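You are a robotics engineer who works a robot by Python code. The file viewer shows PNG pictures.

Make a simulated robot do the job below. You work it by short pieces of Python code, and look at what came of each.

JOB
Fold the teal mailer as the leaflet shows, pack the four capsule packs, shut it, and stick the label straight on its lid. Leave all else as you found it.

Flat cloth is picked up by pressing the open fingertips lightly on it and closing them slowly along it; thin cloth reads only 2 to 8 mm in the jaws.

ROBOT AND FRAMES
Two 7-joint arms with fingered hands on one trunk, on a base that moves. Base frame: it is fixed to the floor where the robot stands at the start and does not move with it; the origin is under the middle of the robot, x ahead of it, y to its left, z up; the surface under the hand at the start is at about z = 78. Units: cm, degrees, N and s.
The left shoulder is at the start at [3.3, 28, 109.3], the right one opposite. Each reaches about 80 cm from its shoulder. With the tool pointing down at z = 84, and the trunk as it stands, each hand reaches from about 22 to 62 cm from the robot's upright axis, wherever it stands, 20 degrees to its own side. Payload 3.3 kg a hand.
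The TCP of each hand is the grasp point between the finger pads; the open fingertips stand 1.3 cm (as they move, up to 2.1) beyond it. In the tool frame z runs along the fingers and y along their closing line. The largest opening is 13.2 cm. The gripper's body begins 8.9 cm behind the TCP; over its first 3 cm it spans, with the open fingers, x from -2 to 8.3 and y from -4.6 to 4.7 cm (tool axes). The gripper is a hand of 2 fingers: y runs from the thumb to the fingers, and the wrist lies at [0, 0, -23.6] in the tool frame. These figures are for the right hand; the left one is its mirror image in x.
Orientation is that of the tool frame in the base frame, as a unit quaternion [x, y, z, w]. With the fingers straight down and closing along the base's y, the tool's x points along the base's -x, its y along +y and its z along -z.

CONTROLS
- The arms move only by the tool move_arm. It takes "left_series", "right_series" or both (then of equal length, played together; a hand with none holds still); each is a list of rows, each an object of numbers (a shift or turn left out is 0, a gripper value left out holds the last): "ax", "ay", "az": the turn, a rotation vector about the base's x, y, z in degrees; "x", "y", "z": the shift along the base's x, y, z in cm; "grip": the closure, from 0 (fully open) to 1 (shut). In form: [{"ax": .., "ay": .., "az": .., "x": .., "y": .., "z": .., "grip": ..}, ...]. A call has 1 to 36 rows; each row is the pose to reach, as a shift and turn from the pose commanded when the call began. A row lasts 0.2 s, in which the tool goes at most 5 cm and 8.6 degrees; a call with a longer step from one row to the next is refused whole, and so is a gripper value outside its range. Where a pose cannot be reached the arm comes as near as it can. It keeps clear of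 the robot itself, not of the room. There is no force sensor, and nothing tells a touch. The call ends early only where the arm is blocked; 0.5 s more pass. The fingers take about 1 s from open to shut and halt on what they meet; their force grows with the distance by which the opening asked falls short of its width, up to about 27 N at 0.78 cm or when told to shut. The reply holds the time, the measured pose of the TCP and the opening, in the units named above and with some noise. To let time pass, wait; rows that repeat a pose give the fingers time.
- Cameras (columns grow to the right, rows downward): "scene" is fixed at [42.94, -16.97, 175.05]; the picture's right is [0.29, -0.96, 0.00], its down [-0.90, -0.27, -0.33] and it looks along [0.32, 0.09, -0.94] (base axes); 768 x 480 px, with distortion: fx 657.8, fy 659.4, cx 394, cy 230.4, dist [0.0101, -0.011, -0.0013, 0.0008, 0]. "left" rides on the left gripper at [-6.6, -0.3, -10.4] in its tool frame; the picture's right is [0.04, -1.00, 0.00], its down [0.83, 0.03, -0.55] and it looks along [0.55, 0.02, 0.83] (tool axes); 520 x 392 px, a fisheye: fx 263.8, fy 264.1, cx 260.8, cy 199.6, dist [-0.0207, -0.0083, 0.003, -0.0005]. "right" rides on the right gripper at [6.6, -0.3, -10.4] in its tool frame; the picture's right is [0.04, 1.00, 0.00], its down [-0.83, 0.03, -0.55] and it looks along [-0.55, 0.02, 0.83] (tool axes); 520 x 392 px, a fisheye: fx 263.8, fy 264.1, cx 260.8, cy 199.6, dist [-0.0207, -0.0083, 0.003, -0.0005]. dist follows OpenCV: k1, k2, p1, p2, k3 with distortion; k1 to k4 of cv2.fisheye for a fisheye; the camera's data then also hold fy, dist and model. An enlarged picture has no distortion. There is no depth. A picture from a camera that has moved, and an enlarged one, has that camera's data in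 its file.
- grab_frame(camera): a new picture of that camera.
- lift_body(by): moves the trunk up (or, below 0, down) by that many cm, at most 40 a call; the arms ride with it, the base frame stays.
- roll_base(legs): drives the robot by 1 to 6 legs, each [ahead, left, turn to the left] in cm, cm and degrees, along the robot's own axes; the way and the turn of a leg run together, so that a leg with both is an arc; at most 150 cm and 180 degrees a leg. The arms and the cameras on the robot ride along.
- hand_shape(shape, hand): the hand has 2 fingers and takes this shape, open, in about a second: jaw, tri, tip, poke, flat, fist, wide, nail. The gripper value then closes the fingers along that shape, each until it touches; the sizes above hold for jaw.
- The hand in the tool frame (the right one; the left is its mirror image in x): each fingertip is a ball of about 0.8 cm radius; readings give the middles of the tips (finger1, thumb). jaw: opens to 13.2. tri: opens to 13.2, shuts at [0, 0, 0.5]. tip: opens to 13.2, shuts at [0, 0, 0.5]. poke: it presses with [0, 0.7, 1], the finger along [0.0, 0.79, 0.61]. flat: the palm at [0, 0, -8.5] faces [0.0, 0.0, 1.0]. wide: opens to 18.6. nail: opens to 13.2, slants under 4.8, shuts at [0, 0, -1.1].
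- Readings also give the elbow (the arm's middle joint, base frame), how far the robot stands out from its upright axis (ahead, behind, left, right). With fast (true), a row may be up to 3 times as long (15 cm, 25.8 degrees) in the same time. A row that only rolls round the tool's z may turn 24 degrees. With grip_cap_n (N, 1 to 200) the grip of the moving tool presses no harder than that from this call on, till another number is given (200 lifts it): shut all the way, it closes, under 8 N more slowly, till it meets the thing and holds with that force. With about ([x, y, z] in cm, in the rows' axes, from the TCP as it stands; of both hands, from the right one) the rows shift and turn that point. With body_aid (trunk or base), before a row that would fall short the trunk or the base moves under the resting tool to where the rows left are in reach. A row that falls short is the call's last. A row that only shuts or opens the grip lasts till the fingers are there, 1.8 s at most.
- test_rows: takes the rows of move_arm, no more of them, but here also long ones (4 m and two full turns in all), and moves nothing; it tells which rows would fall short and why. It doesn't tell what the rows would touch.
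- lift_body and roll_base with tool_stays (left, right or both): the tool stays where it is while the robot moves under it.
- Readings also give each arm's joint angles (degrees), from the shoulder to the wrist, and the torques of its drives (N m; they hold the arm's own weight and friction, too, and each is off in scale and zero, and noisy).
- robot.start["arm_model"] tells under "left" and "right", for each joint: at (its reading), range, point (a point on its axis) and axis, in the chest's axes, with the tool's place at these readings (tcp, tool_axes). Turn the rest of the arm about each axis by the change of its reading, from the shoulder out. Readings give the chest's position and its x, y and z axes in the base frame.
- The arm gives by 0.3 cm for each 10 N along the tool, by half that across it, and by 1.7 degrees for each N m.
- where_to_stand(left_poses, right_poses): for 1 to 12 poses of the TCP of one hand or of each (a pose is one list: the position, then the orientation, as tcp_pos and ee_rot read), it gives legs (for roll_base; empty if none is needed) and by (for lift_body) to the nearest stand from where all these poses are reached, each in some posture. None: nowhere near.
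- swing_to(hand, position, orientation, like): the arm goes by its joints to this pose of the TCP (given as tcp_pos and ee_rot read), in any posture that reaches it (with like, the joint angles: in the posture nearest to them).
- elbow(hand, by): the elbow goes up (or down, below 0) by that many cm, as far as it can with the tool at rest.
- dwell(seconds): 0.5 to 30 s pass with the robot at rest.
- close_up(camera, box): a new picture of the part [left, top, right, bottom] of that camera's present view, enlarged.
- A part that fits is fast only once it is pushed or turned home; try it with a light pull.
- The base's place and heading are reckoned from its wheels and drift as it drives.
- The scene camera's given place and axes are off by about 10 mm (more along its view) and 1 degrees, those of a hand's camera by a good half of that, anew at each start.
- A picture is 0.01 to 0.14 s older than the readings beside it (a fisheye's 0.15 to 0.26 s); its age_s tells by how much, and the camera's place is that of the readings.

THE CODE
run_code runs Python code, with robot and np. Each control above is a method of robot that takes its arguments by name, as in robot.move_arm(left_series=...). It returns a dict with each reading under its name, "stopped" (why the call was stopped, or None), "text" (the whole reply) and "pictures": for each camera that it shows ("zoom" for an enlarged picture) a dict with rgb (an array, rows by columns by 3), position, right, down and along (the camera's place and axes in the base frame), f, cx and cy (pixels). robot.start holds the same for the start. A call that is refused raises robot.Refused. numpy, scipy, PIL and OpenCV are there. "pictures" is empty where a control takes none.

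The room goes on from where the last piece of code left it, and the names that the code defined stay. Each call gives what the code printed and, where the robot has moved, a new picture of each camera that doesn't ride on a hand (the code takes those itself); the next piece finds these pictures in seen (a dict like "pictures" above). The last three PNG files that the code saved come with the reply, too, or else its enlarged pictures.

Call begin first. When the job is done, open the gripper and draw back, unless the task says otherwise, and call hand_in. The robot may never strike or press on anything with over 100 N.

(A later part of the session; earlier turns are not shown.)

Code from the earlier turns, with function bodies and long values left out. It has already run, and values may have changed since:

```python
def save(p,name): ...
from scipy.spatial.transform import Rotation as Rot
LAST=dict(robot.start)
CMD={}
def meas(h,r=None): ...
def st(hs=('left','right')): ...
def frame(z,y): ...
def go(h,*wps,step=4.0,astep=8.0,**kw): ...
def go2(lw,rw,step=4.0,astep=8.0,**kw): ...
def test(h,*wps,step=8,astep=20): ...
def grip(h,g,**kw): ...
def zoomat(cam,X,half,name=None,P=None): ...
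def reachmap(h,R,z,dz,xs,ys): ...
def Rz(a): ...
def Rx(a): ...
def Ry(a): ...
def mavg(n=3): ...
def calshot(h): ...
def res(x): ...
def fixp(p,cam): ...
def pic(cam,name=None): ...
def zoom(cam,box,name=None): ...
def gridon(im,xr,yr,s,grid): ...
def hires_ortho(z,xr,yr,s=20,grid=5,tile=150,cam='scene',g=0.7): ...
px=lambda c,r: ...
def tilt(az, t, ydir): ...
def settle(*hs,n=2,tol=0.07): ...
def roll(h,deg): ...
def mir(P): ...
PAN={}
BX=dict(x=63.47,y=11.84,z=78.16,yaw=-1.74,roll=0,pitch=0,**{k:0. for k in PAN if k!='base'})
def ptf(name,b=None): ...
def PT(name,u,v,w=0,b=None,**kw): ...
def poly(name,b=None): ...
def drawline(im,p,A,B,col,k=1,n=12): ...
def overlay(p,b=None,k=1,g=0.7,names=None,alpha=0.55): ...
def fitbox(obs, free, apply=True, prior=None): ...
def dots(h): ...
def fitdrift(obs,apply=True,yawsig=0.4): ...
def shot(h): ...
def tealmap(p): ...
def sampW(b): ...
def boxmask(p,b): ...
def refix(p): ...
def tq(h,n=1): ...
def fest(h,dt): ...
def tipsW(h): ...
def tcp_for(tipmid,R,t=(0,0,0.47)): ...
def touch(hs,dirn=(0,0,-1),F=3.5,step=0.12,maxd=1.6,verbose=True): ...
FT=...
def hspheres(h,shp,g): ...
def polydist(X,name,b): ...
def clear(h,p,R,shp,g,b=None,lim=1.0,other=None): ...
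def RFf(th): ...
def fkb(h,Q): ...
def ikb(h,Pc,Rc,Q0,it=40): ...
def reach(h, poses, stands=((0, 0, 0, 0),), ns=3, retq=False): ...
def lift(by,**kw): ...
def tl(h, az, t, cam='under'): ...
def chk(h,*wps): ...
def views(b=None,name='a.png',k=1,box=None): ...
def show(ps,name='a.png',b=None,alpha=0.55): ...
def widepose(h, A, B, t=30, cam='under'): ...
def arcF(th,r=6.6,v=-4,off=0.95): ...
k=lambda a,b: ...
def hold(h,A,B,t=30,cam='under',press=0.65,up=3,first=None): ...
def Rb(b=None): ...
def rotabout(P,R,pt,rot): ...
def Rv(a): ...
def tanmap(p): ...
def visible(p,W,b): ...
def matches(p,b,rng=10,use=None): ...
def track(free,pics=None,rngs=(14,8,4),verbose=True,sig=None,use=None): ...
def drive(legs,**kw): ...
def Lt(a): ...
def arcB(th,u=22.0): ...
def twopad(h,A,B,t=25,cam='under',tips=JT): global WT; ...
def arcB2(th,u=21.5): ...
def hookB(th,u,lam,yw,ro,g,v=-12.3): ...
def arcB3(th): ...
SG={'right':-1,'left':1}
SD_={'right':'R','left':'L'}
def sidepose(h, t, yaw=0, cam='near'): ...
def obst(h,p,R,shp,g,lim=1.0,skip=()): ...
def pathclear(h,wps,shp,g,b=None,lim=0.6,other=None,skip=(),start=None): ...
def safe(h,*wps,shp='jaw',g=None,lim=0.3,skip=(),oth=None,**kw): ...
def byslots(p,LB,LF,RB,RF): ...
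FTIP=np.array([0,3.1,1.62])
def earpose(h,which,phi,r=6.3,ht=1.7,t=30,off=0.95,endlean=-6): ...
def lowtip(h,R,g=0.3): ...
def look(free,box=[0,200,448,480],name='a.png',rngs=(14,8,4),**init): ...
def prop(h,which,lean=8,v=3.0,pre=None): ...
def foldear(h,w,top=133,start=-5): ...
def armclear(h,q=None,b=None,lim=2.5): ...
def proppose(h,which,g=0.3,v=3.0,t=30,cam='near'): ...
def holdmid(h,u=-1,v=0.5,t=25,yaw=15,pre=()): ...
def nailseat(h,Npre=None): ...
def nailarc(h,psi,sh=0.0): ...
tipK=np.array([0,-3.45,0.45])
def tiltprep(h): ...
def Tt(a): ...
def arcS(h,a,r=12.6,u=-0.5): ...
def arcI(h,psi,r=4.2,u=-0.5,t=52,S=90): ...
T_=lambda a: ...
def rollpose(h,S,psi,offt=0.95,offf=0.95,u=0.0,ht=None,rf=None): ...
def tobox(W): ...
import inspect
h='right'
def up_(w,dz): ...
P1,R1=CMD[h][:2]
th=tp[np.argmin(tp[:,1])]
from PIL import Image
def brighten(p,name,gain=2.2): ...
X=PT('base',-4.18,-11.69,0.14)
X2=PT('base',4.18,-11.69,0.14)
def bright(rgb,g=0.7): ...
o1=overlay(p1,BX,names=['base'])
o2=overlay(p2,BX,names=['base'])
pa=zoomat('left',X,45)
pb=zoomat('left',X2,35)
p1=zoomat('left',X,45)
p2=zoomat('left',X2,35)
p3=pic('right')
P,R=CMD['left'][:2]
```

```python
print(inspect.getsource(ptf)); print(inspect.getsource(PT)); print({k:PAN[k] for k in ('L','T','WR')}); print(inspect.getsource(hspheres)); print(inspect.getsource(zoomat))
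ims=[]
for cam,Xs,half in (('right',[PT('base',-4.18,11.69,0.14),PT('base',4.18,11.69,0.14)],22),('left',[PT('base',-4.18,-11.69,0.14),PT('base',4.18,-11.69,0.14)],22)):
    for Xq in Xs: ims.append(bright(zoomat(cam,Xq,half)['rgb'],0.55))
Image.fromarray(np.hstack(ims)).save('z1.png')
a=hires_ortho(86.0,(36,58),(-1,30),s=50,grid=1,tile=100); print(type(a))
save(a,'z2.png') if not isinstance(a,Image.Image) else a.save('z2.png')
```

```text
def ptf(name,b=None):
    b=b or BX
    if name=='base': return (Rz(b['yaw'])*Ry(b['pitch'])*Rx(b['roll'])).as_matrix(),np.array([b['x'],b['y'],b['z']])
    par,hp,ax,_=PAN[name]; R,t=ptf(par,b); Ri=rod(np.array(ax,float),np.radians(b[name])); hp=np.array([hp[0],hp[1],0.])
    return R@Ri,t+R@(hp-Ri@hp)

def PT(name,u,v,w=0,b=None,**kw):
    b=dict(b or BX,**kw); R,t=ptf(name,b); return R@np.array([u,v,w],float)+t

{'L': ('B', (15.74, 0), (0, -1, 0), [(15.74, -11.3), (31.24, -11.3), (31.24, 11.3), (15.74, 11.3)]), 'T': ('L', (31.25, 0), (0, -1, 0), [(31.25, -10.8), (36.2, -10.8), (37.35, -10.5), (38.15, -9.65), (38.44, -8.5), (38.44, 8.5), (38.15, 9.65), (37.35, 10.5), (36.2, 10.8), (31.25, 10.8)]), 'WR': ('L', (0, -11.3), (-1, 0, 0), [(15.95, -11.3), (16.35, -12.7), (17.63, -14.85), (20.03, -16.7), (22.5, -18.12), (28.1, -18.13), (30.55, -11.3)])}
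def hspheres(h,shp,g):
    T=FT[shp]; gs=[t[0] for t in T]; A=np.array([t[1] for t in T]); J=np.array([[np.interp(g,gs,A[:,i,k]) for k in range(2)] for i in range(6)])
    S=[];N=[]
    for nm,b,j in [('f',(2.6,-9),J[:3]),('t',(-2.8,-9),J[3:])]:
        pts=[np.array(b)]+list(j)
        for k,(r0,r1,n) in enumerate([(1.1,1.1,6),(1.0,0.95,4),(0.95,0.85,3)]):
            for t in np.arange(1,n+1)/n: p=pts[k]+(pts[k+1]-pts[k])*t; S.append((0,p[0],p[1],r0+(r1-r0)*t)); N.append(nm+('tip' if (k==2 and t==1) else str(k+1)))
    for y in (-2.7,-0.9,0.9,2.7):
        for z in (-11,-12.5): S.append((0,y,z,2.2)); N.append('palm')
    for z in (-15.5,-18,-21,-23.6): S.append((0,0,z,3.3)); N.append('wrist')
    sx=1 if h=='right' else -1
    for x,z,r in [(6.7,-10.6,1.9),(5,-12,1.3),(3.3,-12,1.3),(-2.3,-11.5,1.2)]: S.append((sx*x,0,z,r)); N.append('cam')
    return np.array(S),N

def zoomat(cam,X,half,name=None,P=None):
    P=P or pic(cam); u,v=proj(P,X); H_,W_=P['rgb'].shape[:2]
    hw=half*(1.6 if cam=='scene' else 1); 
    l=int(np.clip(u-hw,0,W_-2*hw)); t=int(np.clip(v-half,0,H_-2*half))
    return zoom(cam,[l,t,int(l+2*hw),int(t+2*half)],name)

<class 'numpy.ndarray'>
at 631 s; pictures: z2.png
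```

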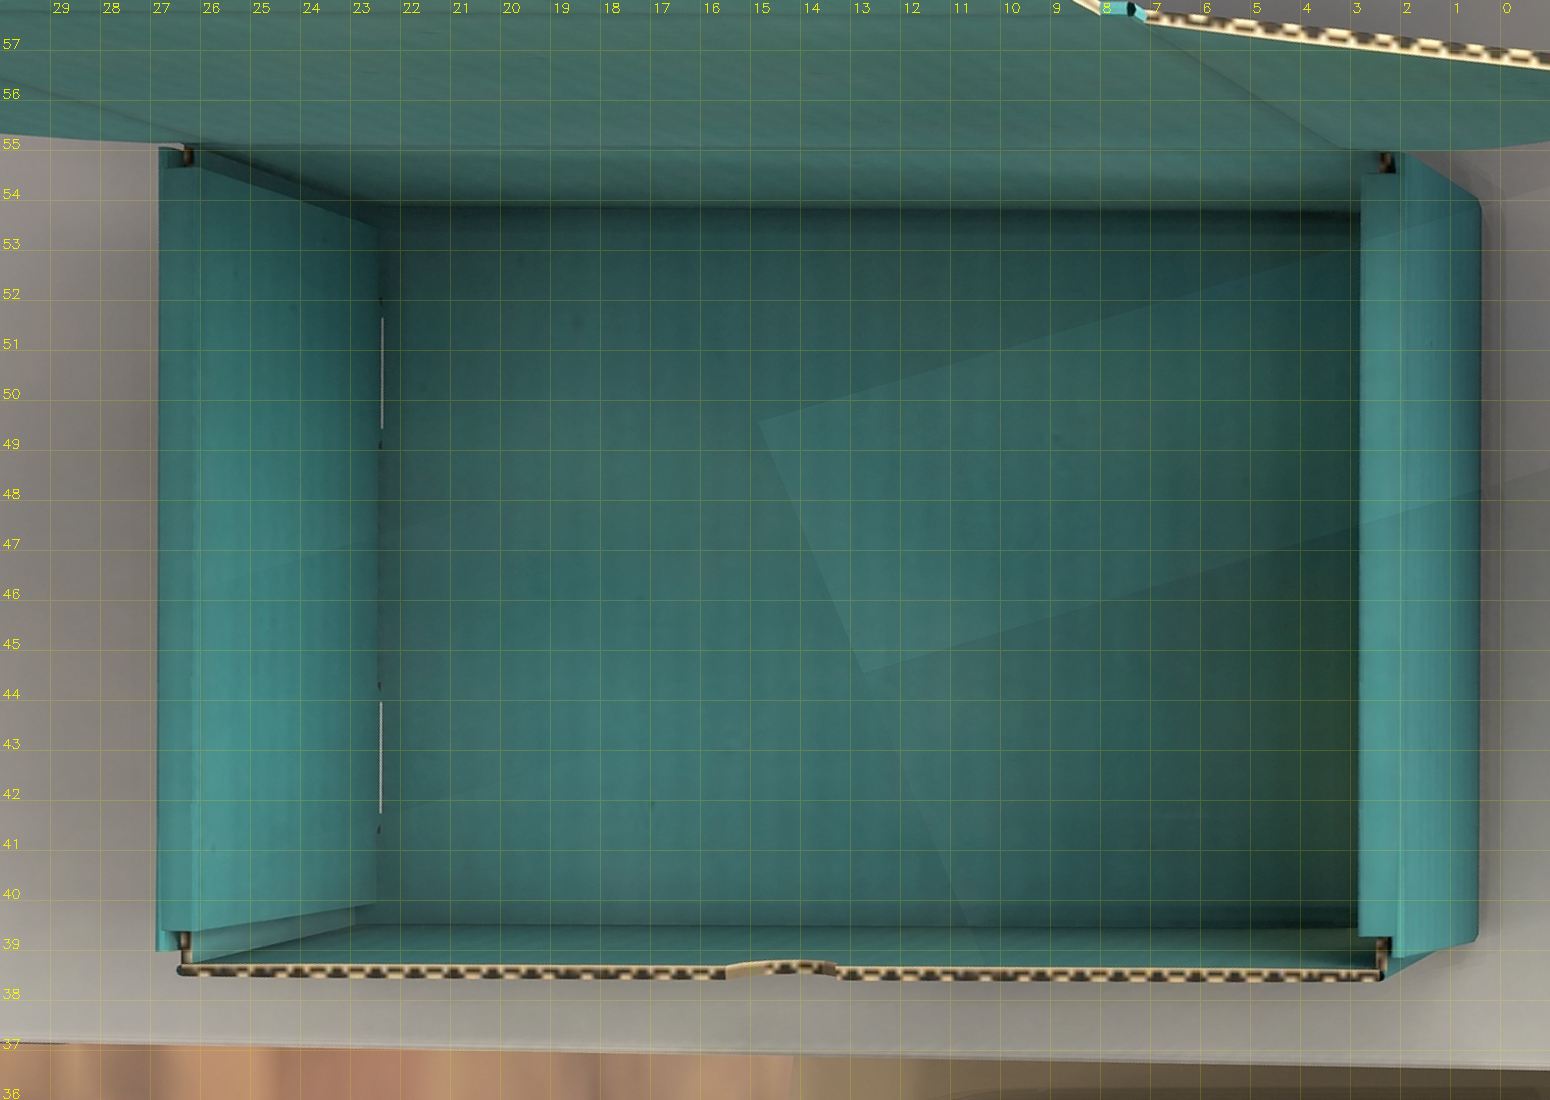

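```python
BX.update(SL=90,SR=90)
for t in FT['jaw']: print(t[0],np.round(t[1],2).tolist())
print(tipK,FTIP)
```

```text
0.0 [[5.93, -4.83], [7.1, -1.62], [7.43, 0.47], [-5.72, -4.71], [-7.04, -1.63], [-7.45, 0.47]]
0.4 [[6.0, -4.8], [5.7, -1.35], [4.8, 0.5], [-5.8, -4.9], [-5.1, -1.6], [-4.8, 0.45]]
0.7 [[5.1, -4.4], [4.1, -1.0], [2.75, 0.5], [-5.45, -4.5], [-3.65, -1.4], [-2.8, 0.45]]
0.85 [[4.3, -4.15], [3.0, -0.95], [1.7, 0.5], [-4.9, -4.2], [-2.9, -1.35], [-1.8, 0.45]]
1 [[3.6, -4.0], [2.15, -0.8], [0.6, 0.5], [-4.5, -4.0], [-2.1, -1.3], [-0.7, 0.5]]
[ 0.   -3.45  0.45] [0.   3.1  1.62]
at 631 s; pictures: none, as the robot has not moved
```

```python
h='right'
grip(h,1.0,grip_cap_n=6)
R=tl('right',35,22)
P=tcp_for(PT('base',6.0,0,2.2),R)
wps=[(CMD[h][0]+[-3,6,2],None),(P+[-3,0,10],R),(P+[-1,0,3],),(P,)]
o=(*meas('left'),'jaw',1.0)
print(pathclear(h,wps,'jaw',1.0,lim=1.5,other=o)); print(test(h,*wps,(P+[7,0,0],))[:400])
```

```text
{'L': (0.21, 't1', 35), 'B': (-0.26, 't1', 36), 'base': (1.22, 'ftip', 36), 'table': (1.46, 'ftip', 36)}
every row is in reach
right fingertips at the last pose, as now bent (base frame): [[59.5, 14.9, 80.3], [60.3, 13.8, 80.4]]
at 633 s; pictures: scene
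```

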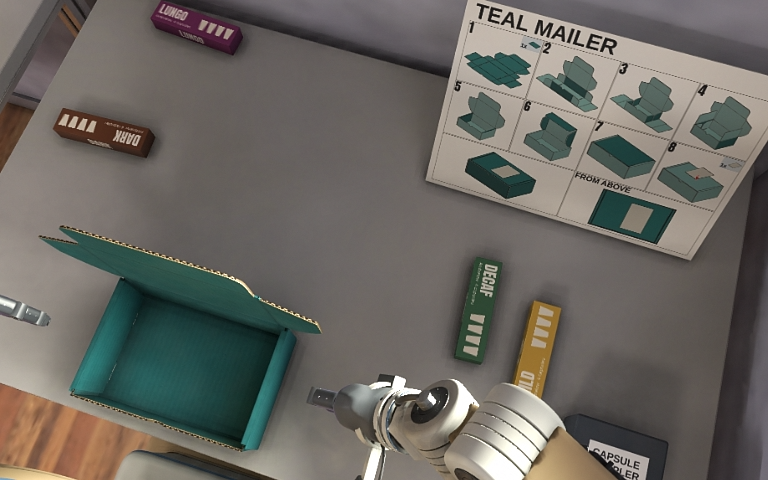

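```python
R=tl('right',0,18)
P=tcp_for(PT('base',6.0,0,2.4),R)
wps=[(CMD[h][0]+[-3,6,2],None),(P+[-3,0,10],R),(P+[-1,0,3],),(P,)]
print(pathclear(h,wps,'jaw',0.6,lim=1.5,other=o)); print(test(h,*wps,(P+[7,0,0],))[:400])
grip(h,0.6)
safe(h,*wps,step=3.5,lim=0.4)
print(armclear(h))
go(h,(P+[7,0,0],),step=1.0)
go(h,(P+[5,0,1],),(P+[3,0,11],),step=3)
ps=look(['x','y','yaw','F','B','L','T','WL','WR'],box=[0,130,448,410],x=BX['x']+6.05); st()
```

```text
{'B': (1.07, 'ftip', 36), 'base': (1.42, 'ftip', 36)}
right hand would fall short: row 4, 5, 6, 7 (row 4: the arm would meet the robot's body; short by 2.0 cm and 4.0 degrees; the last pose is in reach with the trunk moved by -35.0 cm; with body_aid the robot looks for a place from which the rows are in reach)
right fingertips at the last pose, as now bent (base frame): [[59.9, 15.0, 80.5], [59.9, 13.6, 80.6]]
right hand would fall short: row 4, 5, 6 (row 4: the arm would meet the robot's body; short by 2.0 cm and 4.0 degrees; the last pose is in reach with the trunk moved by -30.0 cm; with body_aid the robot looks for a place from which the rows are in reach)
Traceback (most recent call last):
  File "code120", line 6, in <module>
    safe(h,*wps,step=3.5,lim=0.4)
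    ~~~~^^^^^^^^^^^^^^^^^^^^^^^^^
  File "code62", line 22, in safe
    chk(h,*wps); return go(h,*wps,**kw)
    ~~~^^^^^^^^
  File "code35", line 8, in chk
    if not t.startswith('every'): print(t); raise RuntimeError('not in reach')
                                            ^^^^^^^^^^^^^^^^^^^^^^^^^^^^^^^^^^
RuntimeError: not in reach
at 634 s; pictures: scene
```

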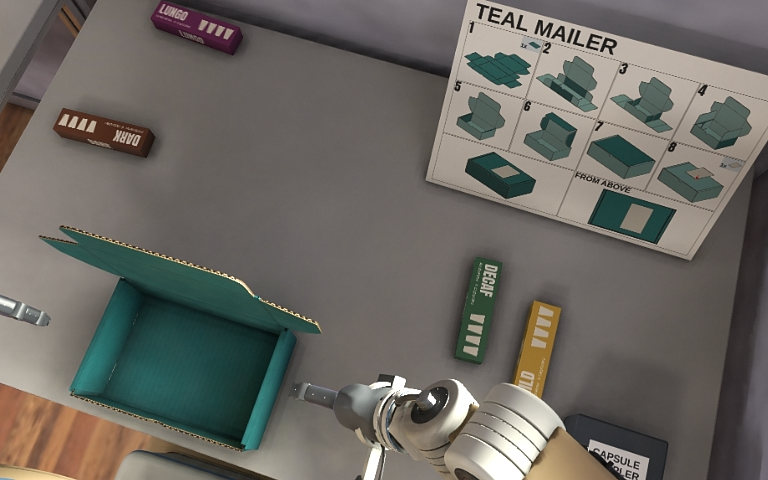

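```python
def flappose(T,beta,a=5.5,v=-3,gam=30,b=None,h='right',flip=False,off=0):
    b=dict(b or BX,T=T); Rt,_=ptf('T',b); Rt=Rot.from_matrix(Rt)
    s=-SG[h]
    z=np.array([-np.cos(np.radians(gam)),s*np.sin(np.radians(gam)),0]); y=np.array([0,0,-1.0 if not flip else 1.0])
    R=Rt*Ry(-beta)*frame(z,y)
    return tcp_for(PT('T',31.25+a,v,off,b=b),R),R
def wingpose(h,W,beta,a=4.0,u=25.3,gam=30,b=None,off=0):
    n='W'+SD_[h]; sg=SG[h]; b=dict(b or BX,**{n:W}); Rt,_=ptf(n,b); Rt=Rot.from_matrix(Rt)
    z=np.array([-np.sin(np.radians(gam)),-sg*np.cos(np.radians(gam)),0]); R=frame(z,[0,0,1.0])
    sx=1 if h=='right' else -1
    if R.apply([sx,0,0])[0]>0: R=R*Rz(180)
    R=Rt*Rx(sg*beta)*R
    return tcp_for(PT(n,u,sg*(11.3+a),off,b=b),R),R
b2=dict(BX,x=53)
np.set_printoptions(linewidth=200,suppress=True)
stands=[(dx,0,dz,0) for dx in (-8,-14,-20) for dz in (-8,0,8)]
for flip in (False,True):
  for gam in (20,40):
    poses=[flappose(T,be,b=b2,gam=gam,flip=flip) for T,be in ((0,10),(25,20),(60,0),(101,-15))]
    print('flip',flip,gam,[p[1].apply([0,0,1]).round(2).tolist() for p in poses],'cam',poses[0][1].apply([1,0,0]).round(2)); print(reach('right',poses,stands,ns=6).round(0).T)
for h in ('left','right'):
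    poses=[wingpose(h,W,be,b=b2) for W,be in ((0,0),(25,30),(60,10),(100,-20))]
    print(h,[p[1].apply([0,0,1]).round(2).tolist() for p in poses],poses[0][1].apply([0,1,0]).round(2)); print(reach(h,poses,stands,ns=6).round(0).T)
```

```text
flip False 20 [[0.16, 0.34, -0.93], [0.66, 0.34, -0.67], [0.81, 0.34, -0.48], [0.94, 0.34, -0.07]] cam [-0.05  0.94  0.34]
[[15. 16. 19.  5.  7.  9. -3. -2. -2.]
 [ 7. 13. 19. 10. 19. 33. 24. 28. 33.]
 [18. 23. 31. 20. 35. 41. 27. 39. 39.]
 [22. 28. 29. 26. 29. 31. 37. 35. 29.]]
flip False 40 [[0.13, 0.64, -0.76], [0.54, 0.64, -0.55], [0.66, 0.64, -0.39], [0.76, 0.64, -0.06]] cam [-0.1   0.77  0.63]
[[19. 24. 26. 25. 26. 28. -2. -1. -2.]
 [24. 31. 36. 34. 45. 50. 36. 44. 42.]
 [17. 21. 31. 31. 35. 44. 46. 50. 47.]
 [20. 32. 48. 32. 44. 45. 45. 47. 40.]]
flip True 20 [[0.16, 0.34, -0.93], [0.66, 0.34, -0.67], [0.81, 0.34, -0.48], [0.94, 0.34, -0.07]] cam [ 0.05 -0.94 -0.34]
[[20. 24. 25.  5. 10. 10. -3. -2. -3.]
 [28. 29. 28. 31. 30. 35. 28. 32. 32.]
 [18. 23. 30. 29. 35. 41. 32. 39. 39.]
 [16.  9. 15. 20. 18. 26. 33. 32. 29.]]
flip True 40 [[0.13, 0.64, -0.76], [0.54, 0.64, -0.55], [0.66, 0.64, -0.39], [0.76, 0.64, -0.06]] cam [ 0.1  -0.77 -0.63]
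[[40. 40. 36. 27. 30. 29. -2. -1. -2.]
 [30. 30. 36. 43. 46. 50. 44. 45. 43.]
 [17. 21. 31. 31. 35. 44. 46. 50. 48.]
 [20. 32. 33. 32. 44. 42. 46. 47. 40.]]
left [[-0.01, -0.87, -0.5], [0.7, -0.5, -0.51], [0.81, -0.3, -0.51], [0.85, -0.15, -0.51]] [-1.    0.    0.01]
[[43. 41. 30. 25. -1. -4. -5. -6. -9.]
 [18. 27. 40. 34. 42. 54. 50. 58. 60.]
 [ 9. 19. 33. 23. 31. 44. 39. 46. 58.]
 [11. 21. 35. 25. 32. 45. 39. 45. 49.]]
right [[-0.0, 0.87, -0.5], [0.71, 0.5, -0.51], [0.81, 0.29, -0.51], [0.85, 0.15, -0.51]] [-1.    0.    0.01]
[[42. 48. 36. 34. 10. -3. -4. -6. -8.]
 [19. 27. 40. 33. 42. 53. 50. 58. 53.]
 [13. 22. 36. 27. 34. 47. 42. 48. 49.]
 [17. 27. 27. 30. 38. 43. 41. 44. 39.]]
at 634 s; pictures: none, as the robot has not moved
```

```python
h='right'
go2([(CMD['left'][0]+[4,2,2],)],[(CMD['right'][0]+[4,-2,2],)])
drive([[-9,0,0]]); lift(4); st()
R=Rv(-16)*sidepose('right',22)
P=tcp_for(PT('base',6.0,0,3.2),R)
wps=[(P+[-4,-5,13],R),(P+[-3,0,8],R),(P+[-1,0,3],),(P,)]
o=(*meas('left'),'jaw',1.0)
print(R.apply([0,0,1]),pathclear(h,wps,'jaw',0.8,lim=1.5,other=o)); print(test(h,*wps,(P+[7,0,0],))[:400])
```

```text
drive None [11.19, 11.59, 0.2]
lift None [11.64, 11.61, 129.81] [1.0, 0.0005, -0.0098]
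left p [41.75 33.18 99.18] err [0. 0. 0.] rerr [0. 0. 0.] z [-0.   -0.57 -0.82] y [ 0.   -0.82  0.57] open 0.0 q [66.0, 65.1, -71.8, 122.2, -63.2, 9.5, 55.3]
right p [ 42.18  -9.09 101.05] err [0. 0. 0.] rerr [0. 0. 0.] z [ 0.    0.57 -0.82] y [0.01 0.82 0.57] open 5.17 q [63.5, 62.6, -62.6, 123.7, -69.4, 9.7, 59.7]
[ 0.26  0.37 -0.89] {'B': (0.86, 'ttip', 38), 'base': (1.5, 'ttip', 38)}
every row is in reach
right fingertips at the last pose, as now bent (base frame): [[59.5, 17.5, 82.7], [60.2, 11.1, 80.2]]
at 638 s; pictures: scene
```

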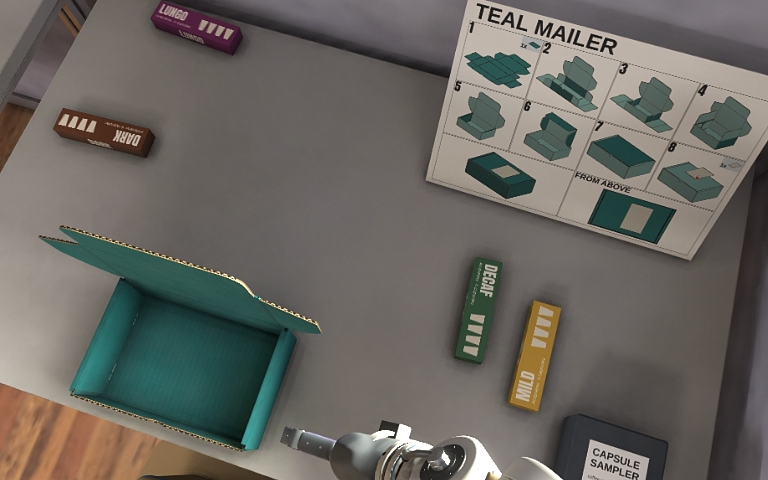

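```python
R=frame([0.26,0.37,-0.89],[0,0.89,0.37])
P=tcp_for(PT('base',6.0,0,3.2),R)
wps=[(P+[-4,-5,13],R),(P+[-3,0,8],R),(P+[-1,0,3],),(P,)]
safe(h,*wps,step=3.5,lim=0.4)
print(armclear(h))
go(h,(P+[7,0,0],),step=1.0)
go(h,(P+[5,0,1],),(P+[1,0,11],),step=3)
BX['x']+=6.05
safe('right',([52,-8,98],tl('right',40,60)),lim=1); safe('left',([52,30,98],tl('left',40,60)),lim=1)
go2([(None,None,0.0)],[(None,None,0.0)],grip_cap_n=25)
o1,i1=dots('left'); o2,i2=dots('right'); Image.fromarray(np.vstack([i1,i2])).save('z1.png'); print(len(o1),len(o2))
fitdrift(o1+o2)
ps=look(['x','y','yaw','F','B','L','T','WL','WR'],box=[0,130,448,410]); st()
```

```text
[]
3 4
drift change [ 0.01 -0.04 -0.19] res [0.05 0.08 0.1  0.06 0.04 0.12 0.12]
{'x': 52.79, 'y': 14.31, 'yaw': 1.22, 'F': 86.72, 'B': 87.93, 'L': 1.47, 'T': 0.54, 'WL': 1.39, 'WR': 4.35} med 0.35 [296, 220, 298]
left p [51.94 29.95 98.08] err [-0.06 -0.05  0.08] rerr [ 0.13  0.05 -0.18] z [ 0.66 -0.56 -0.5 ] y [-0.65 -0.76 -0.  ] open 13.17 q [35.2, 64.9, -73.3, 126.1, -1.5, -26.3, -29.8]
right p [51.79 -8.25 98.13] err [-0.21 -0.25  0.13] rerr [0.16 0.16 0.1 ] z [ 0.66  0.56 -0.5 ] y [-0.64  0.76  0.  ] open 13.12 q [48.6, 68.4, -90.8, 125.9, 5.1, -23.5, -27.5]
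at 654 s; pictures: scene, z1.png, a.png
```

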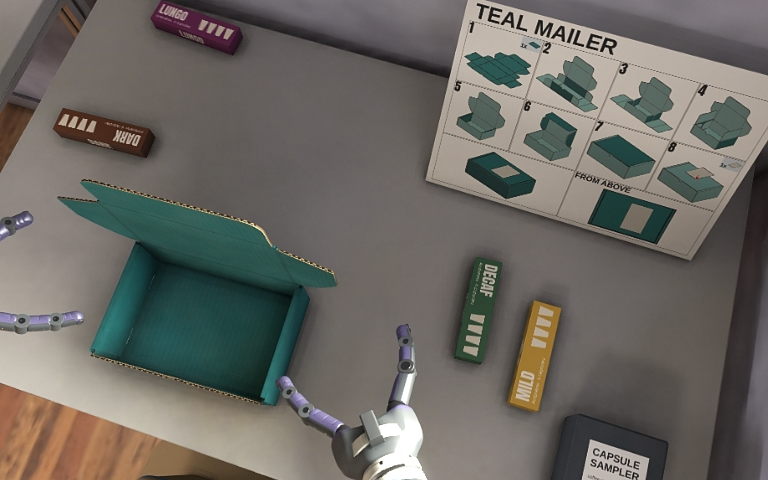

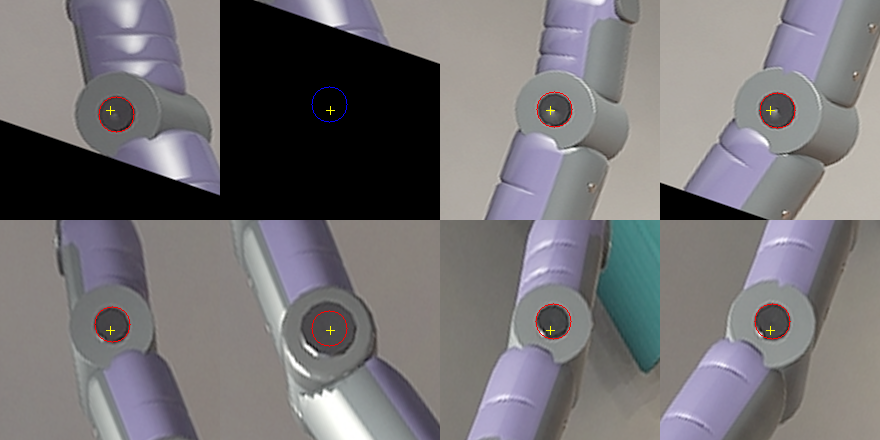

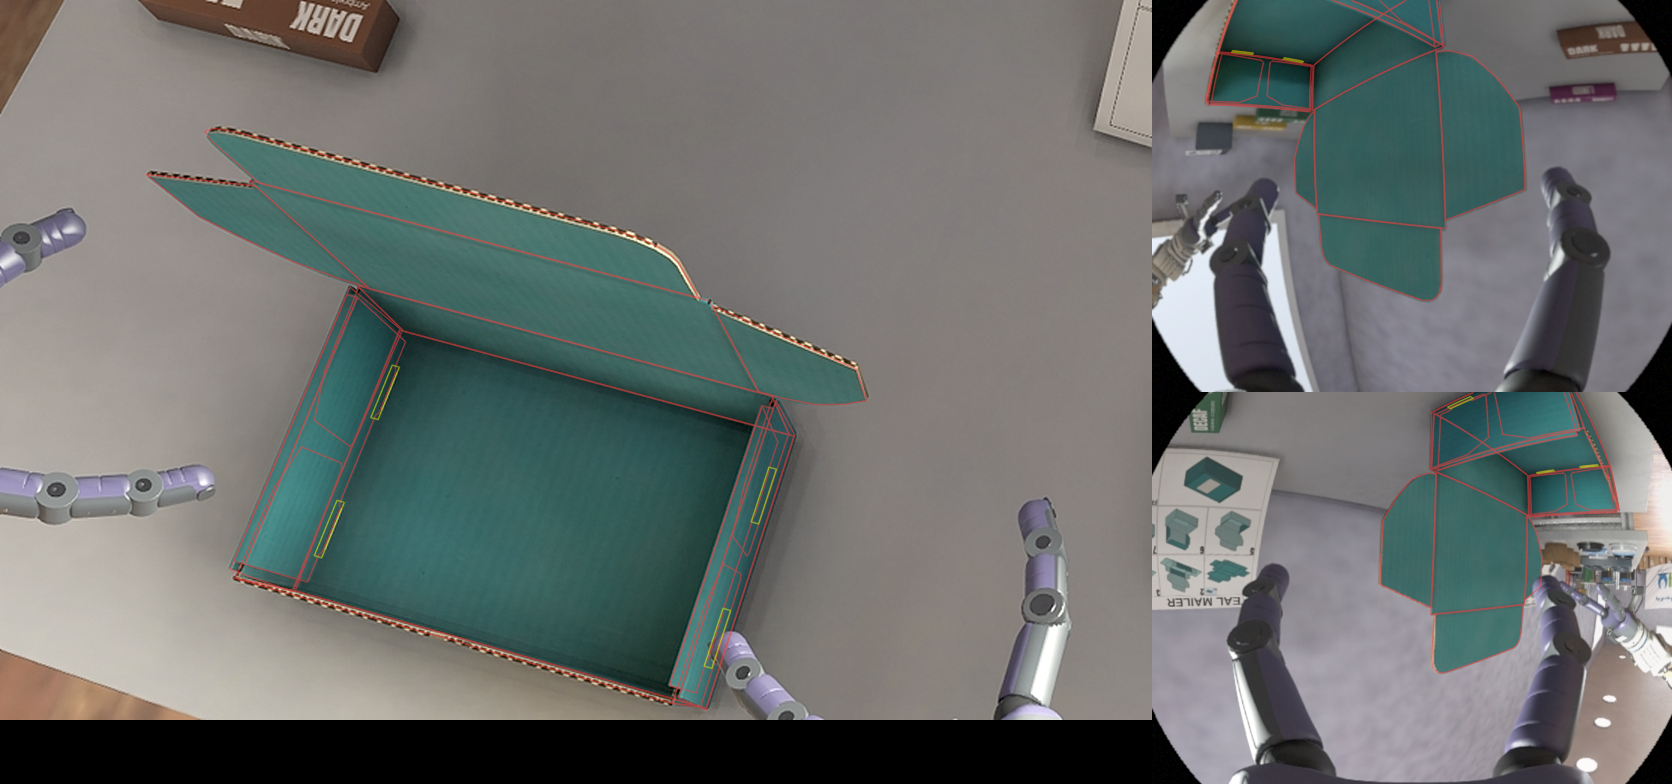

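```python
go2([(None,None,0.55)],[(None,None,0.7)])
RL=Rb()*tl('left',0,80)
def fulc(off,u=28.0,v=1.0,R=None):
    R=R or RL; return tcp_for(PT('L',u,v,1.0+off),R),R
PL,_=fulc(0); print(PL)
lw=[([48,22,98],Rb()*tl('left',15,72)),fulc(5),fulc(0.6)]
print(test('left',*lw)[:300]); print(pathclear('left',lw,'jaw',0.55,lim=1.0))
Pf,Rf=flappose(BX['T'],8,v=0,gam=35,flip=True); print(Pf,Rf.apply([0,1,0]))
rw=[([50,-8,108],None),(Pf+[-3,-8,8],Rf),(Pf-Rf.apply([0,0,5]),Rf),(Pf,Rf)]
print(test('right',*rw)[:300]); print(pathclear('right',rw,'jaw',0.7,lim=1.0))
for T,be in ((0,8),(15,18),(30,20),(45,10),(60,0),(80,-8),(101,-15)):
    P,R=flappose(T,be,v=0,gam=35,flip=True); print(T,P.round(1),clear('right',P,R,'jaw',0.98,b=dict(BX,T=T),lim=0.5,other=(*fulc(0),'jaw',0.55)))
```

```text
[59.66 15.46 98.28]
every row is in reach
left fingertips at the last pose, as now bent (base frame): [[59.6, 11.8, 98.2], [59.4, 19.3, 98.2]]
{'L': (0.62, 'ftip', 23)}
[ 61.14  14.22 107.32] [-0.99 -0.02 -0.14]
every row is in reach
right fingertips at the last pose, as now bent (base frame): [[58.4, 14.4, 106.7], [63.9, 14.5, 107.4]]
{}
0 [ 61.2  14.2 107.3] [(-0.21, 'T', 'ftip')]
15 [ 59.6  14.2 107.1] [(-0.25, 'T', 'ftip')]
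30 [ 58.2  14.2 106.5] [(-0.26, 'T', 'ftip')]
45 [ 57.   14.1 105.6] [(-0.22, 'T', 'ftip'), (2.23, 'hand palm', 'f1')]
60 [ 56.1  14.1 104.4] [(-0.2, 'T', 'ftip'), (0.54, 'hand palm', 'f1')]
80 [ 55.4  14.1 102.6] [(-1.47, 'hand f1', 'f2'), (-0.21, 'T', 'ftip')]
101 [ 55.4  14.1 100.5] [(-0.22, 'T', 'ftip'), (0.18, 'hand palm', 'f1')]
at 657 s; pictures: scene
```

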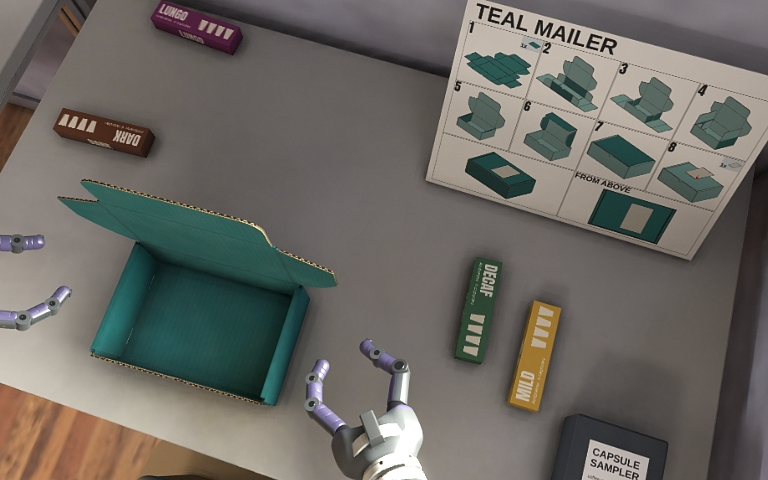

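```python
RL=Rb()*tl('left',0,85)
lw=[([48,22,97],Rb()*tl('left',15,75)),fulc(5,27.2),fulc(0.5,27.2)]
Pf,Rf=flappose(BX['T'],8,a=5.2,v=0,gam=35,flip=True)
rw=[([50,-8,108],None),(Pf+[-3,-8,8],Rf),(Pf-Rf.apply([0,0,5]),Rf),(Pf,Rf)]
safe('right',*rw,step=3.5); safe('left',*lw,step=3.5,lim=0.2)
print(armclear('left'),armclear('right'))
ps=views(BX,box=[0,130,448,410]); st()
```

```text
left hand would fall short: row 5 (row 5: the arm would meet the robot's body; short by 2.3 cm and 0.0 degrees; another posture of the arm reaches the last pose; with body_aid the robot looks for a place from which the rows are in reach)
Traceback (most recent call last):
  File "code125", line 5, in <module>
    safe('right',*rw,step=3.5); safe('left',*lw,step=3.5,lim=0.2)
                                ~~~~^^^^^^^^^^^^^^^^^^^^^^^^^^^^^
  File "code62", line 22, in safe
    chk(h,*wps); return go(h,*wps,**kw)
    ~~~^^^^^^^^
  File "code35", line 8, in chk
    if not t.startswith('every'): print(t); raise RuntimeError('not in reach')
                                            ^^^^^^^^^^^^^^^^^^^^^^^^^^^^^^^^^^
RuntimeError: not in reach
at 661 s; pictures: scene
```

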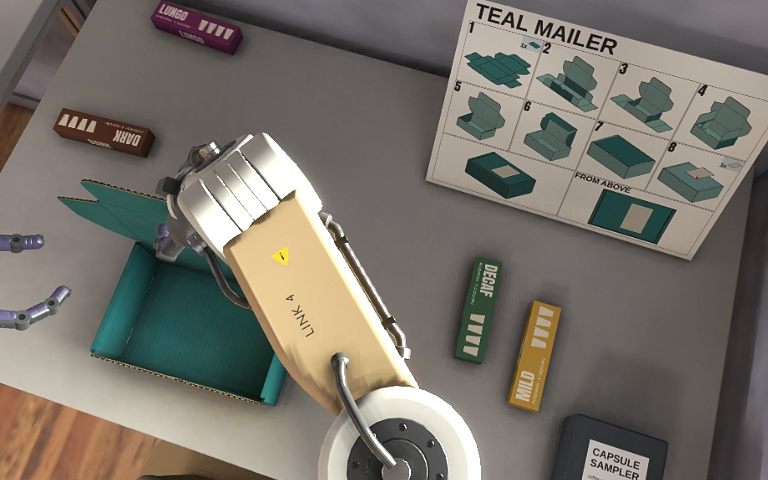

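```python
for t in (85,75,65):
    RL=Rb()*tl('left',0,t)
    lw=[([55,24,97],Rb()*tl('left',25,t-5)),fulc(2.5,27.2),fulc(0.5,27.2)]
    print(t,test('left',*lw,step=3.5,astep=8)[:200],pathclear('left',lw,'jaw',0.55,lim=1.0), '| back:',test('left',*lw,([55,24,96],Rb()*tl('left',25,t)),step=3.5,astep=8)[:60])
```

```text
85 left hand would fall short: row 9 (row 9: the arm would meet the robot's body; short by 1.0 cm and 0.0 degrees; another posture of the arm reaches the last pose; with body_aid the robot looks for a pl {'L': (0.52, 'ftip', 17)} | back: left hand would fall short: row 9 (row 9: the arm would meet
75 every row is in reach
left fingertips at the last pose, as now bent (base frame): [[59.7, 11.8, 97.4], [59.4, 19.3, 97.4]] {'L': (0.52, 'ftip', 17)} | back: every row is in reach
left fingertips at the last pose, as n
65 every row is in reach
left fingertips at the last pose, as now bent (base frame): [[59.7, 11.8, 97.4], [59.5, 19.3, 97.4]] {'L': (0.52, 'ftip', 17)} | back: every row is in reach
left fingertips at the last pose, as n
at 661 s; pictures: scene
```

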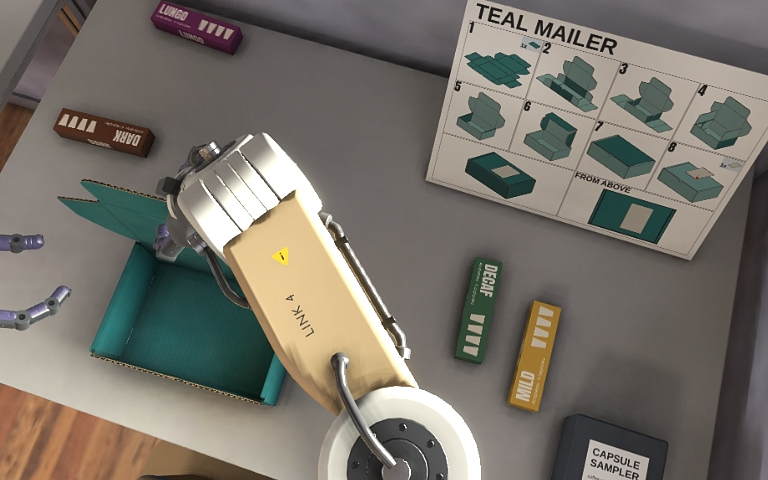

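```python
RL=Rb()*tl('left',0,75)
lw=[([55,24,97],Rb()*tl('left',25,70)),fulc(2.5,27.0),fulc(0.4,27.0)]
safe('left',*lw,step=3.5,lim=0.2)
print(armclear('left'),armclear('right'))
ps=views(BX,box=[0,130,448,410]); st(); print(tipsW('left'),tipsW('right'))
```

```text
[] []
left p [59.26 15.46 97.18] err [-0.    0.01 -0.14] rerr [ 0.17 -0.04  0.07] z [ 0.97  0.02 -0.26] y [ 0.02 -1.   -0.  ] open 5.91 q [21.2, -5.4, -77.2, 81.9, 77.2, -33.9, -87.7]
right p [ 61.2   14.04 107.16] err [ 0.06 -0.18  0.14] rerr [-0.04  0.14  0.06] z [ 0.1   0.58 -0.81] y [-0.99 -0.02 -0.14] open 3.86 q [95.0, 7.8, -93.0, 64.0, -55.7, 18.1, -30.7]
[[59.82 11.6  97.04]
 [59.59 19.33 97.04]] [[ 58.64  14.25 106.32]
 [ 64.04  14.33 107.18]]
at 663 s; pictures: scene, a.png
```

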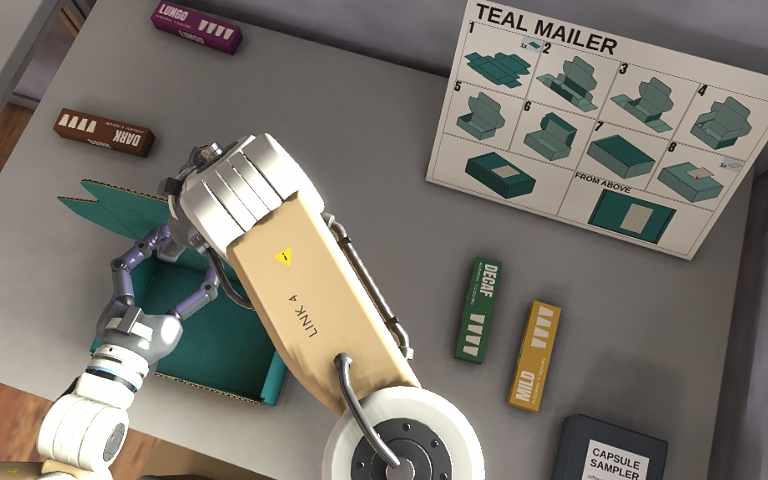

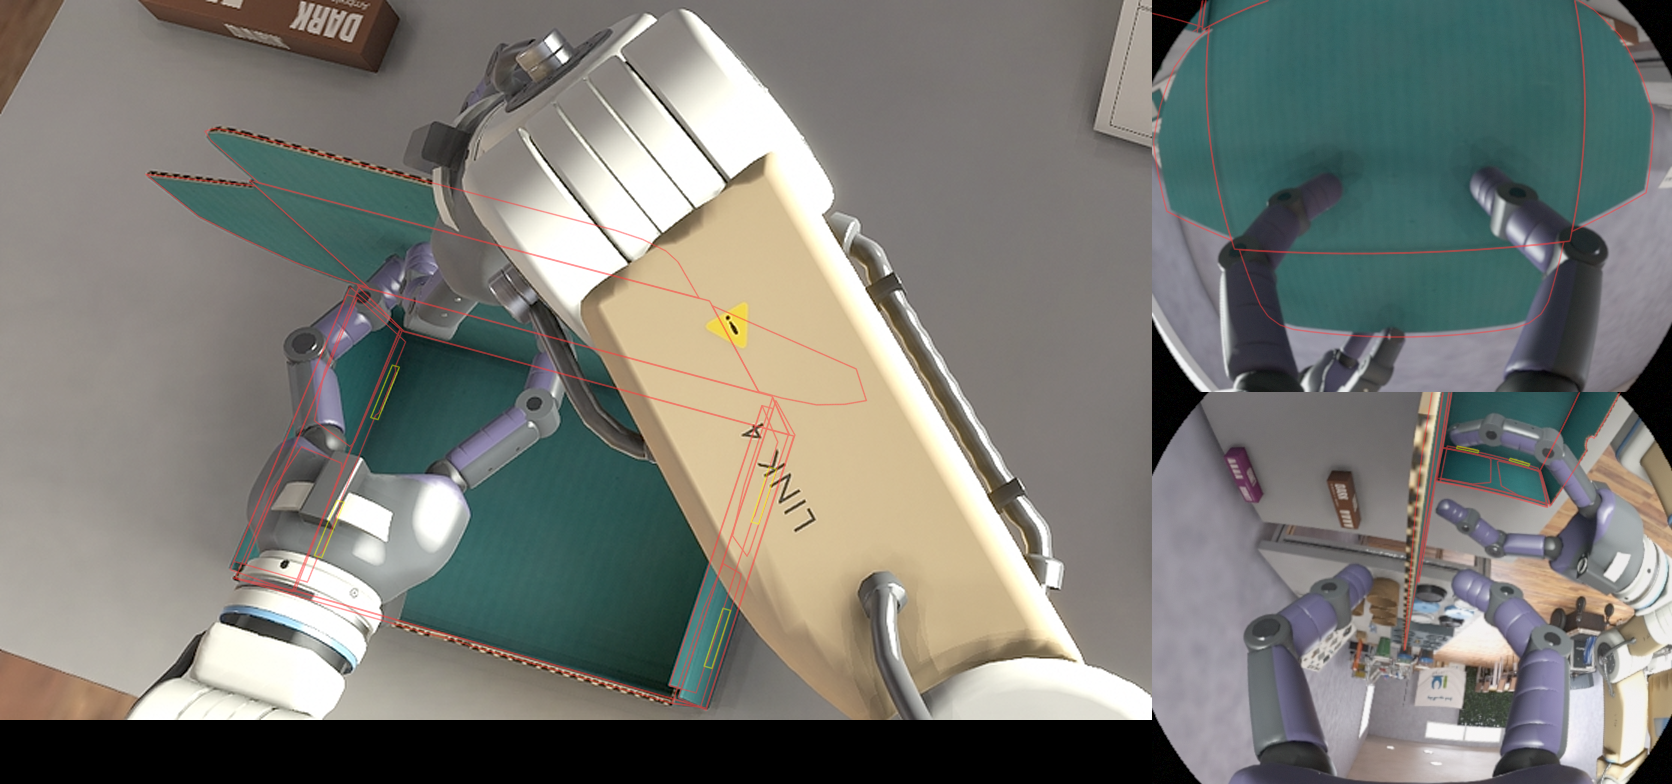

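```python
grip('right',1.0,grip_cap_n=20); print(LAST['right_opening'],tipsW('right').round(2))
go('left',fulc(-0.05,27.0),step=0.5)
b0=dict(BX); t0=tq('right',2)
def fl(T,be,dz=-0.3,a=5.2): 
    P,R=flappose(T,be,a=a,v=0,gam=35,flip=True,b=b0); return P+[0,0,dz],R
for T,be in ((0.5,8),(8,14),(16,18),(24,20),(32,18)):
    go('right',fl(T,be),step=0.6,astep=5)
    print(T,(meas('right')[0]-CMD['right'][0]).round(2),(meas('left')[0]-CMD['left'][0]).round(2),LAST['right_opening'])
ps=look(['x','y','yaw','B','L','T','pitch'],box=[0,130,448,410],T=28)
```

```text
0.0 [[ 60.49  14.26 106.67]
 [ 61.82  14.25 106.95]]
0.5 [-0.02 -0.21  0.33] [-0.08 -0.02 -0.12] 0.0
8 [-0.07 -0.08  0.15] [-0.06 -0.02 -0.1 ] 0.0
16 [-0.09 -0.09  0.26] [-0.06 -0.04 -0.09] 0.0
24 [-0.1  -0.18  0.22] [-0.07 -0.06 -0.09] 0.0
32 [-0.23  0.01  0.21] [-0.05 -0.05 -0.08] 0.0
{'x': 55.49, 'y': 14.45, 'yaw': 1.6, 'B': 89.61, 'L': 10.82, 'T': 17.86, 'pitch': -0.2} med 0.43 [166, 64, 69]
at 671 s; pictures: scene, a.png
```

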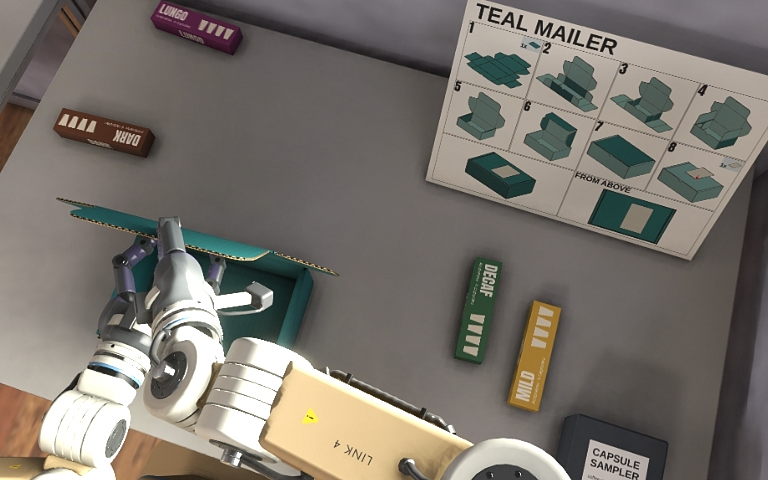

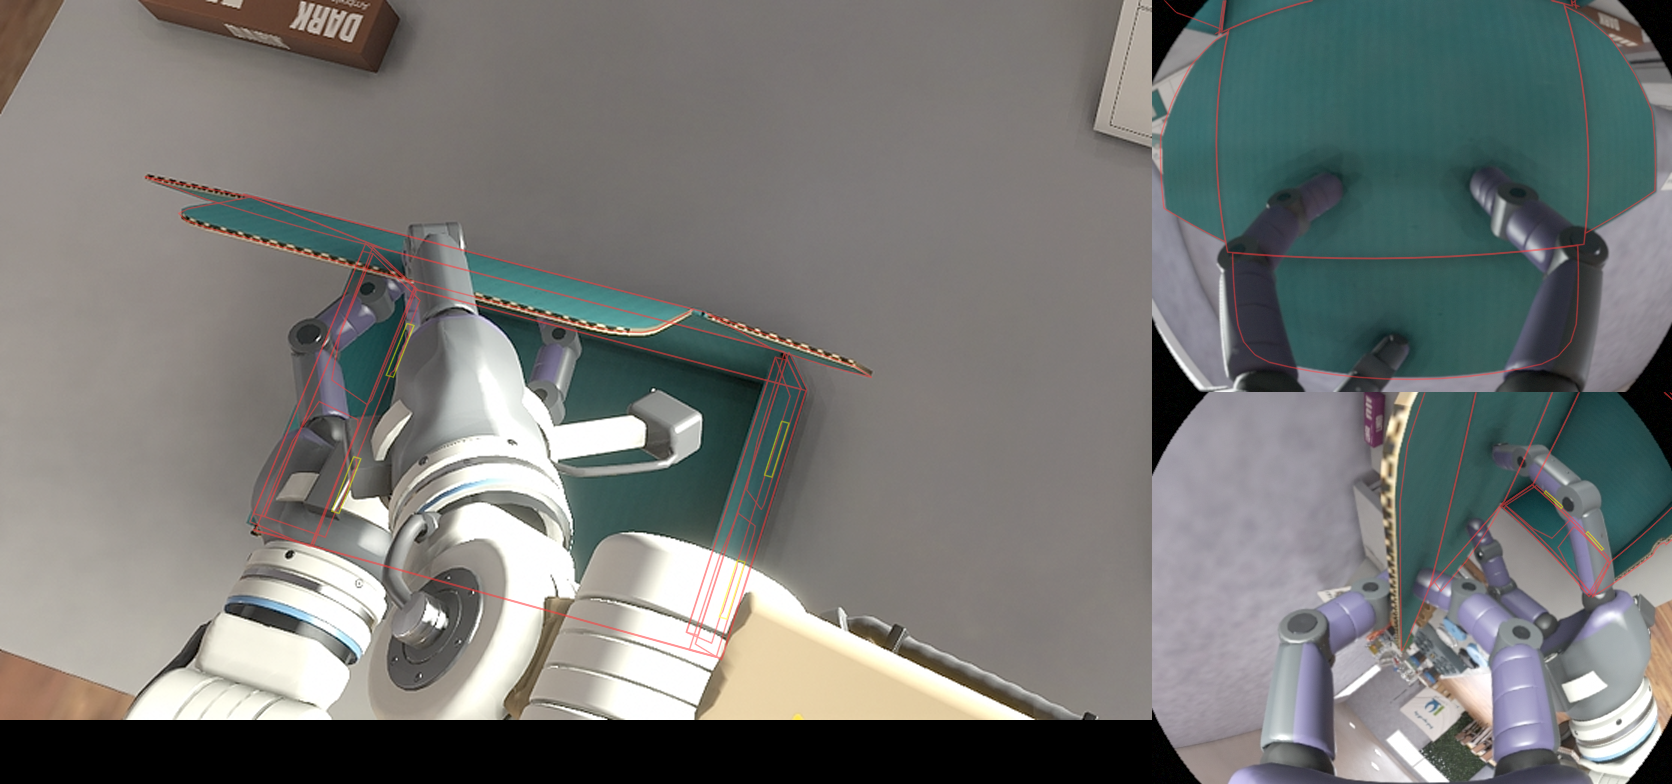

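```python
b1=dict(BX,B=88,L=1.5,pitch=0)
P,R=flappose(2,8,a=5.2,v=0,gam=35,flip=True,b=b1)
go('right',(P,R),step=0.7,astep=5); grip('right',0.7)
BX.update(B=88,L=1.5,T=1,pitch=0)
ps=look(['x','y','yaw','B','L','T'],box=[0,130,448,410])
R=sidepose('left',28,25); P=tcp_for(PT('base',-2.5,2.5,1.2),R)
lw=[([55,22,97],Rb()*tl('left',25,65),1.0),(P+[0,2,12],R),(P+[0,0,3],R)]
print(test('left',*lw,step=3.5,astep=8)[:200],pathclear('left',lw,'jaw',0.8,lim=1.0,other=(*meas('right'),'jaw',0.7)))
for T,be in ((0,10),(16,35),(30,35),(45,25),(60,12),(80,0),(101,-12)):
    Pq,Rq=flappose(T,be,a=3,v=0,gam=35,flip=True); print(T,Pq.round(1),Rq.apply([0,0,1]).round(2),clear('right',Pq,Rq,'jaw',0.97,b=dict(BX,T=T),lim=1.0,other=(P,R,'jaw',1.0)))
```

```text
{'x': 56.1, 'y': 14.69, 'yaw': 1.72, 'B': 89.7, 'L': 1.15, 'T': 2.51} med 0.57 [130, 82, 132]
every row is in reach
left fingertips at the last pose, as now bent (base frame): [[55.0, 14.2, 84.1], [52.0, 20.2, 80.6]] {}
0 [ 63.7  14.7 104.8] [ 0.14  0.58 -0.8 ] [(-0.15, 'T', 'ftip')]
16 [ 62.7  14.6 104.5] [ 0.63  0.59 -0.51] [(-0.29, 'T', 'ftip')]
30 [ 62.   14.6 104.2] [ 0.73  0.6  -0.34] [(-0.29, 'T', 'ftip')]
45 [ 61.3  14.6 103.7] [ 0.76  0.6  -0.27] [(-0.22, 'T', 'ftip')]
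60 [ 60.9  14.6 103. ] [ 0.77  0.6  -0.24] [(-0.15, 'T', 'ftip')]
80 [ 60.5  14.6 102. ] [ 0.79  0.6  -0.13] [(-0.13, 'T', 'ftip')]
101 [ 60.5  14.6 100.8] [ 0.8  0.6 -0. ] [(-0.14, 'T', 'ftip')]
at 675 s; pictures: scene, a.png
```

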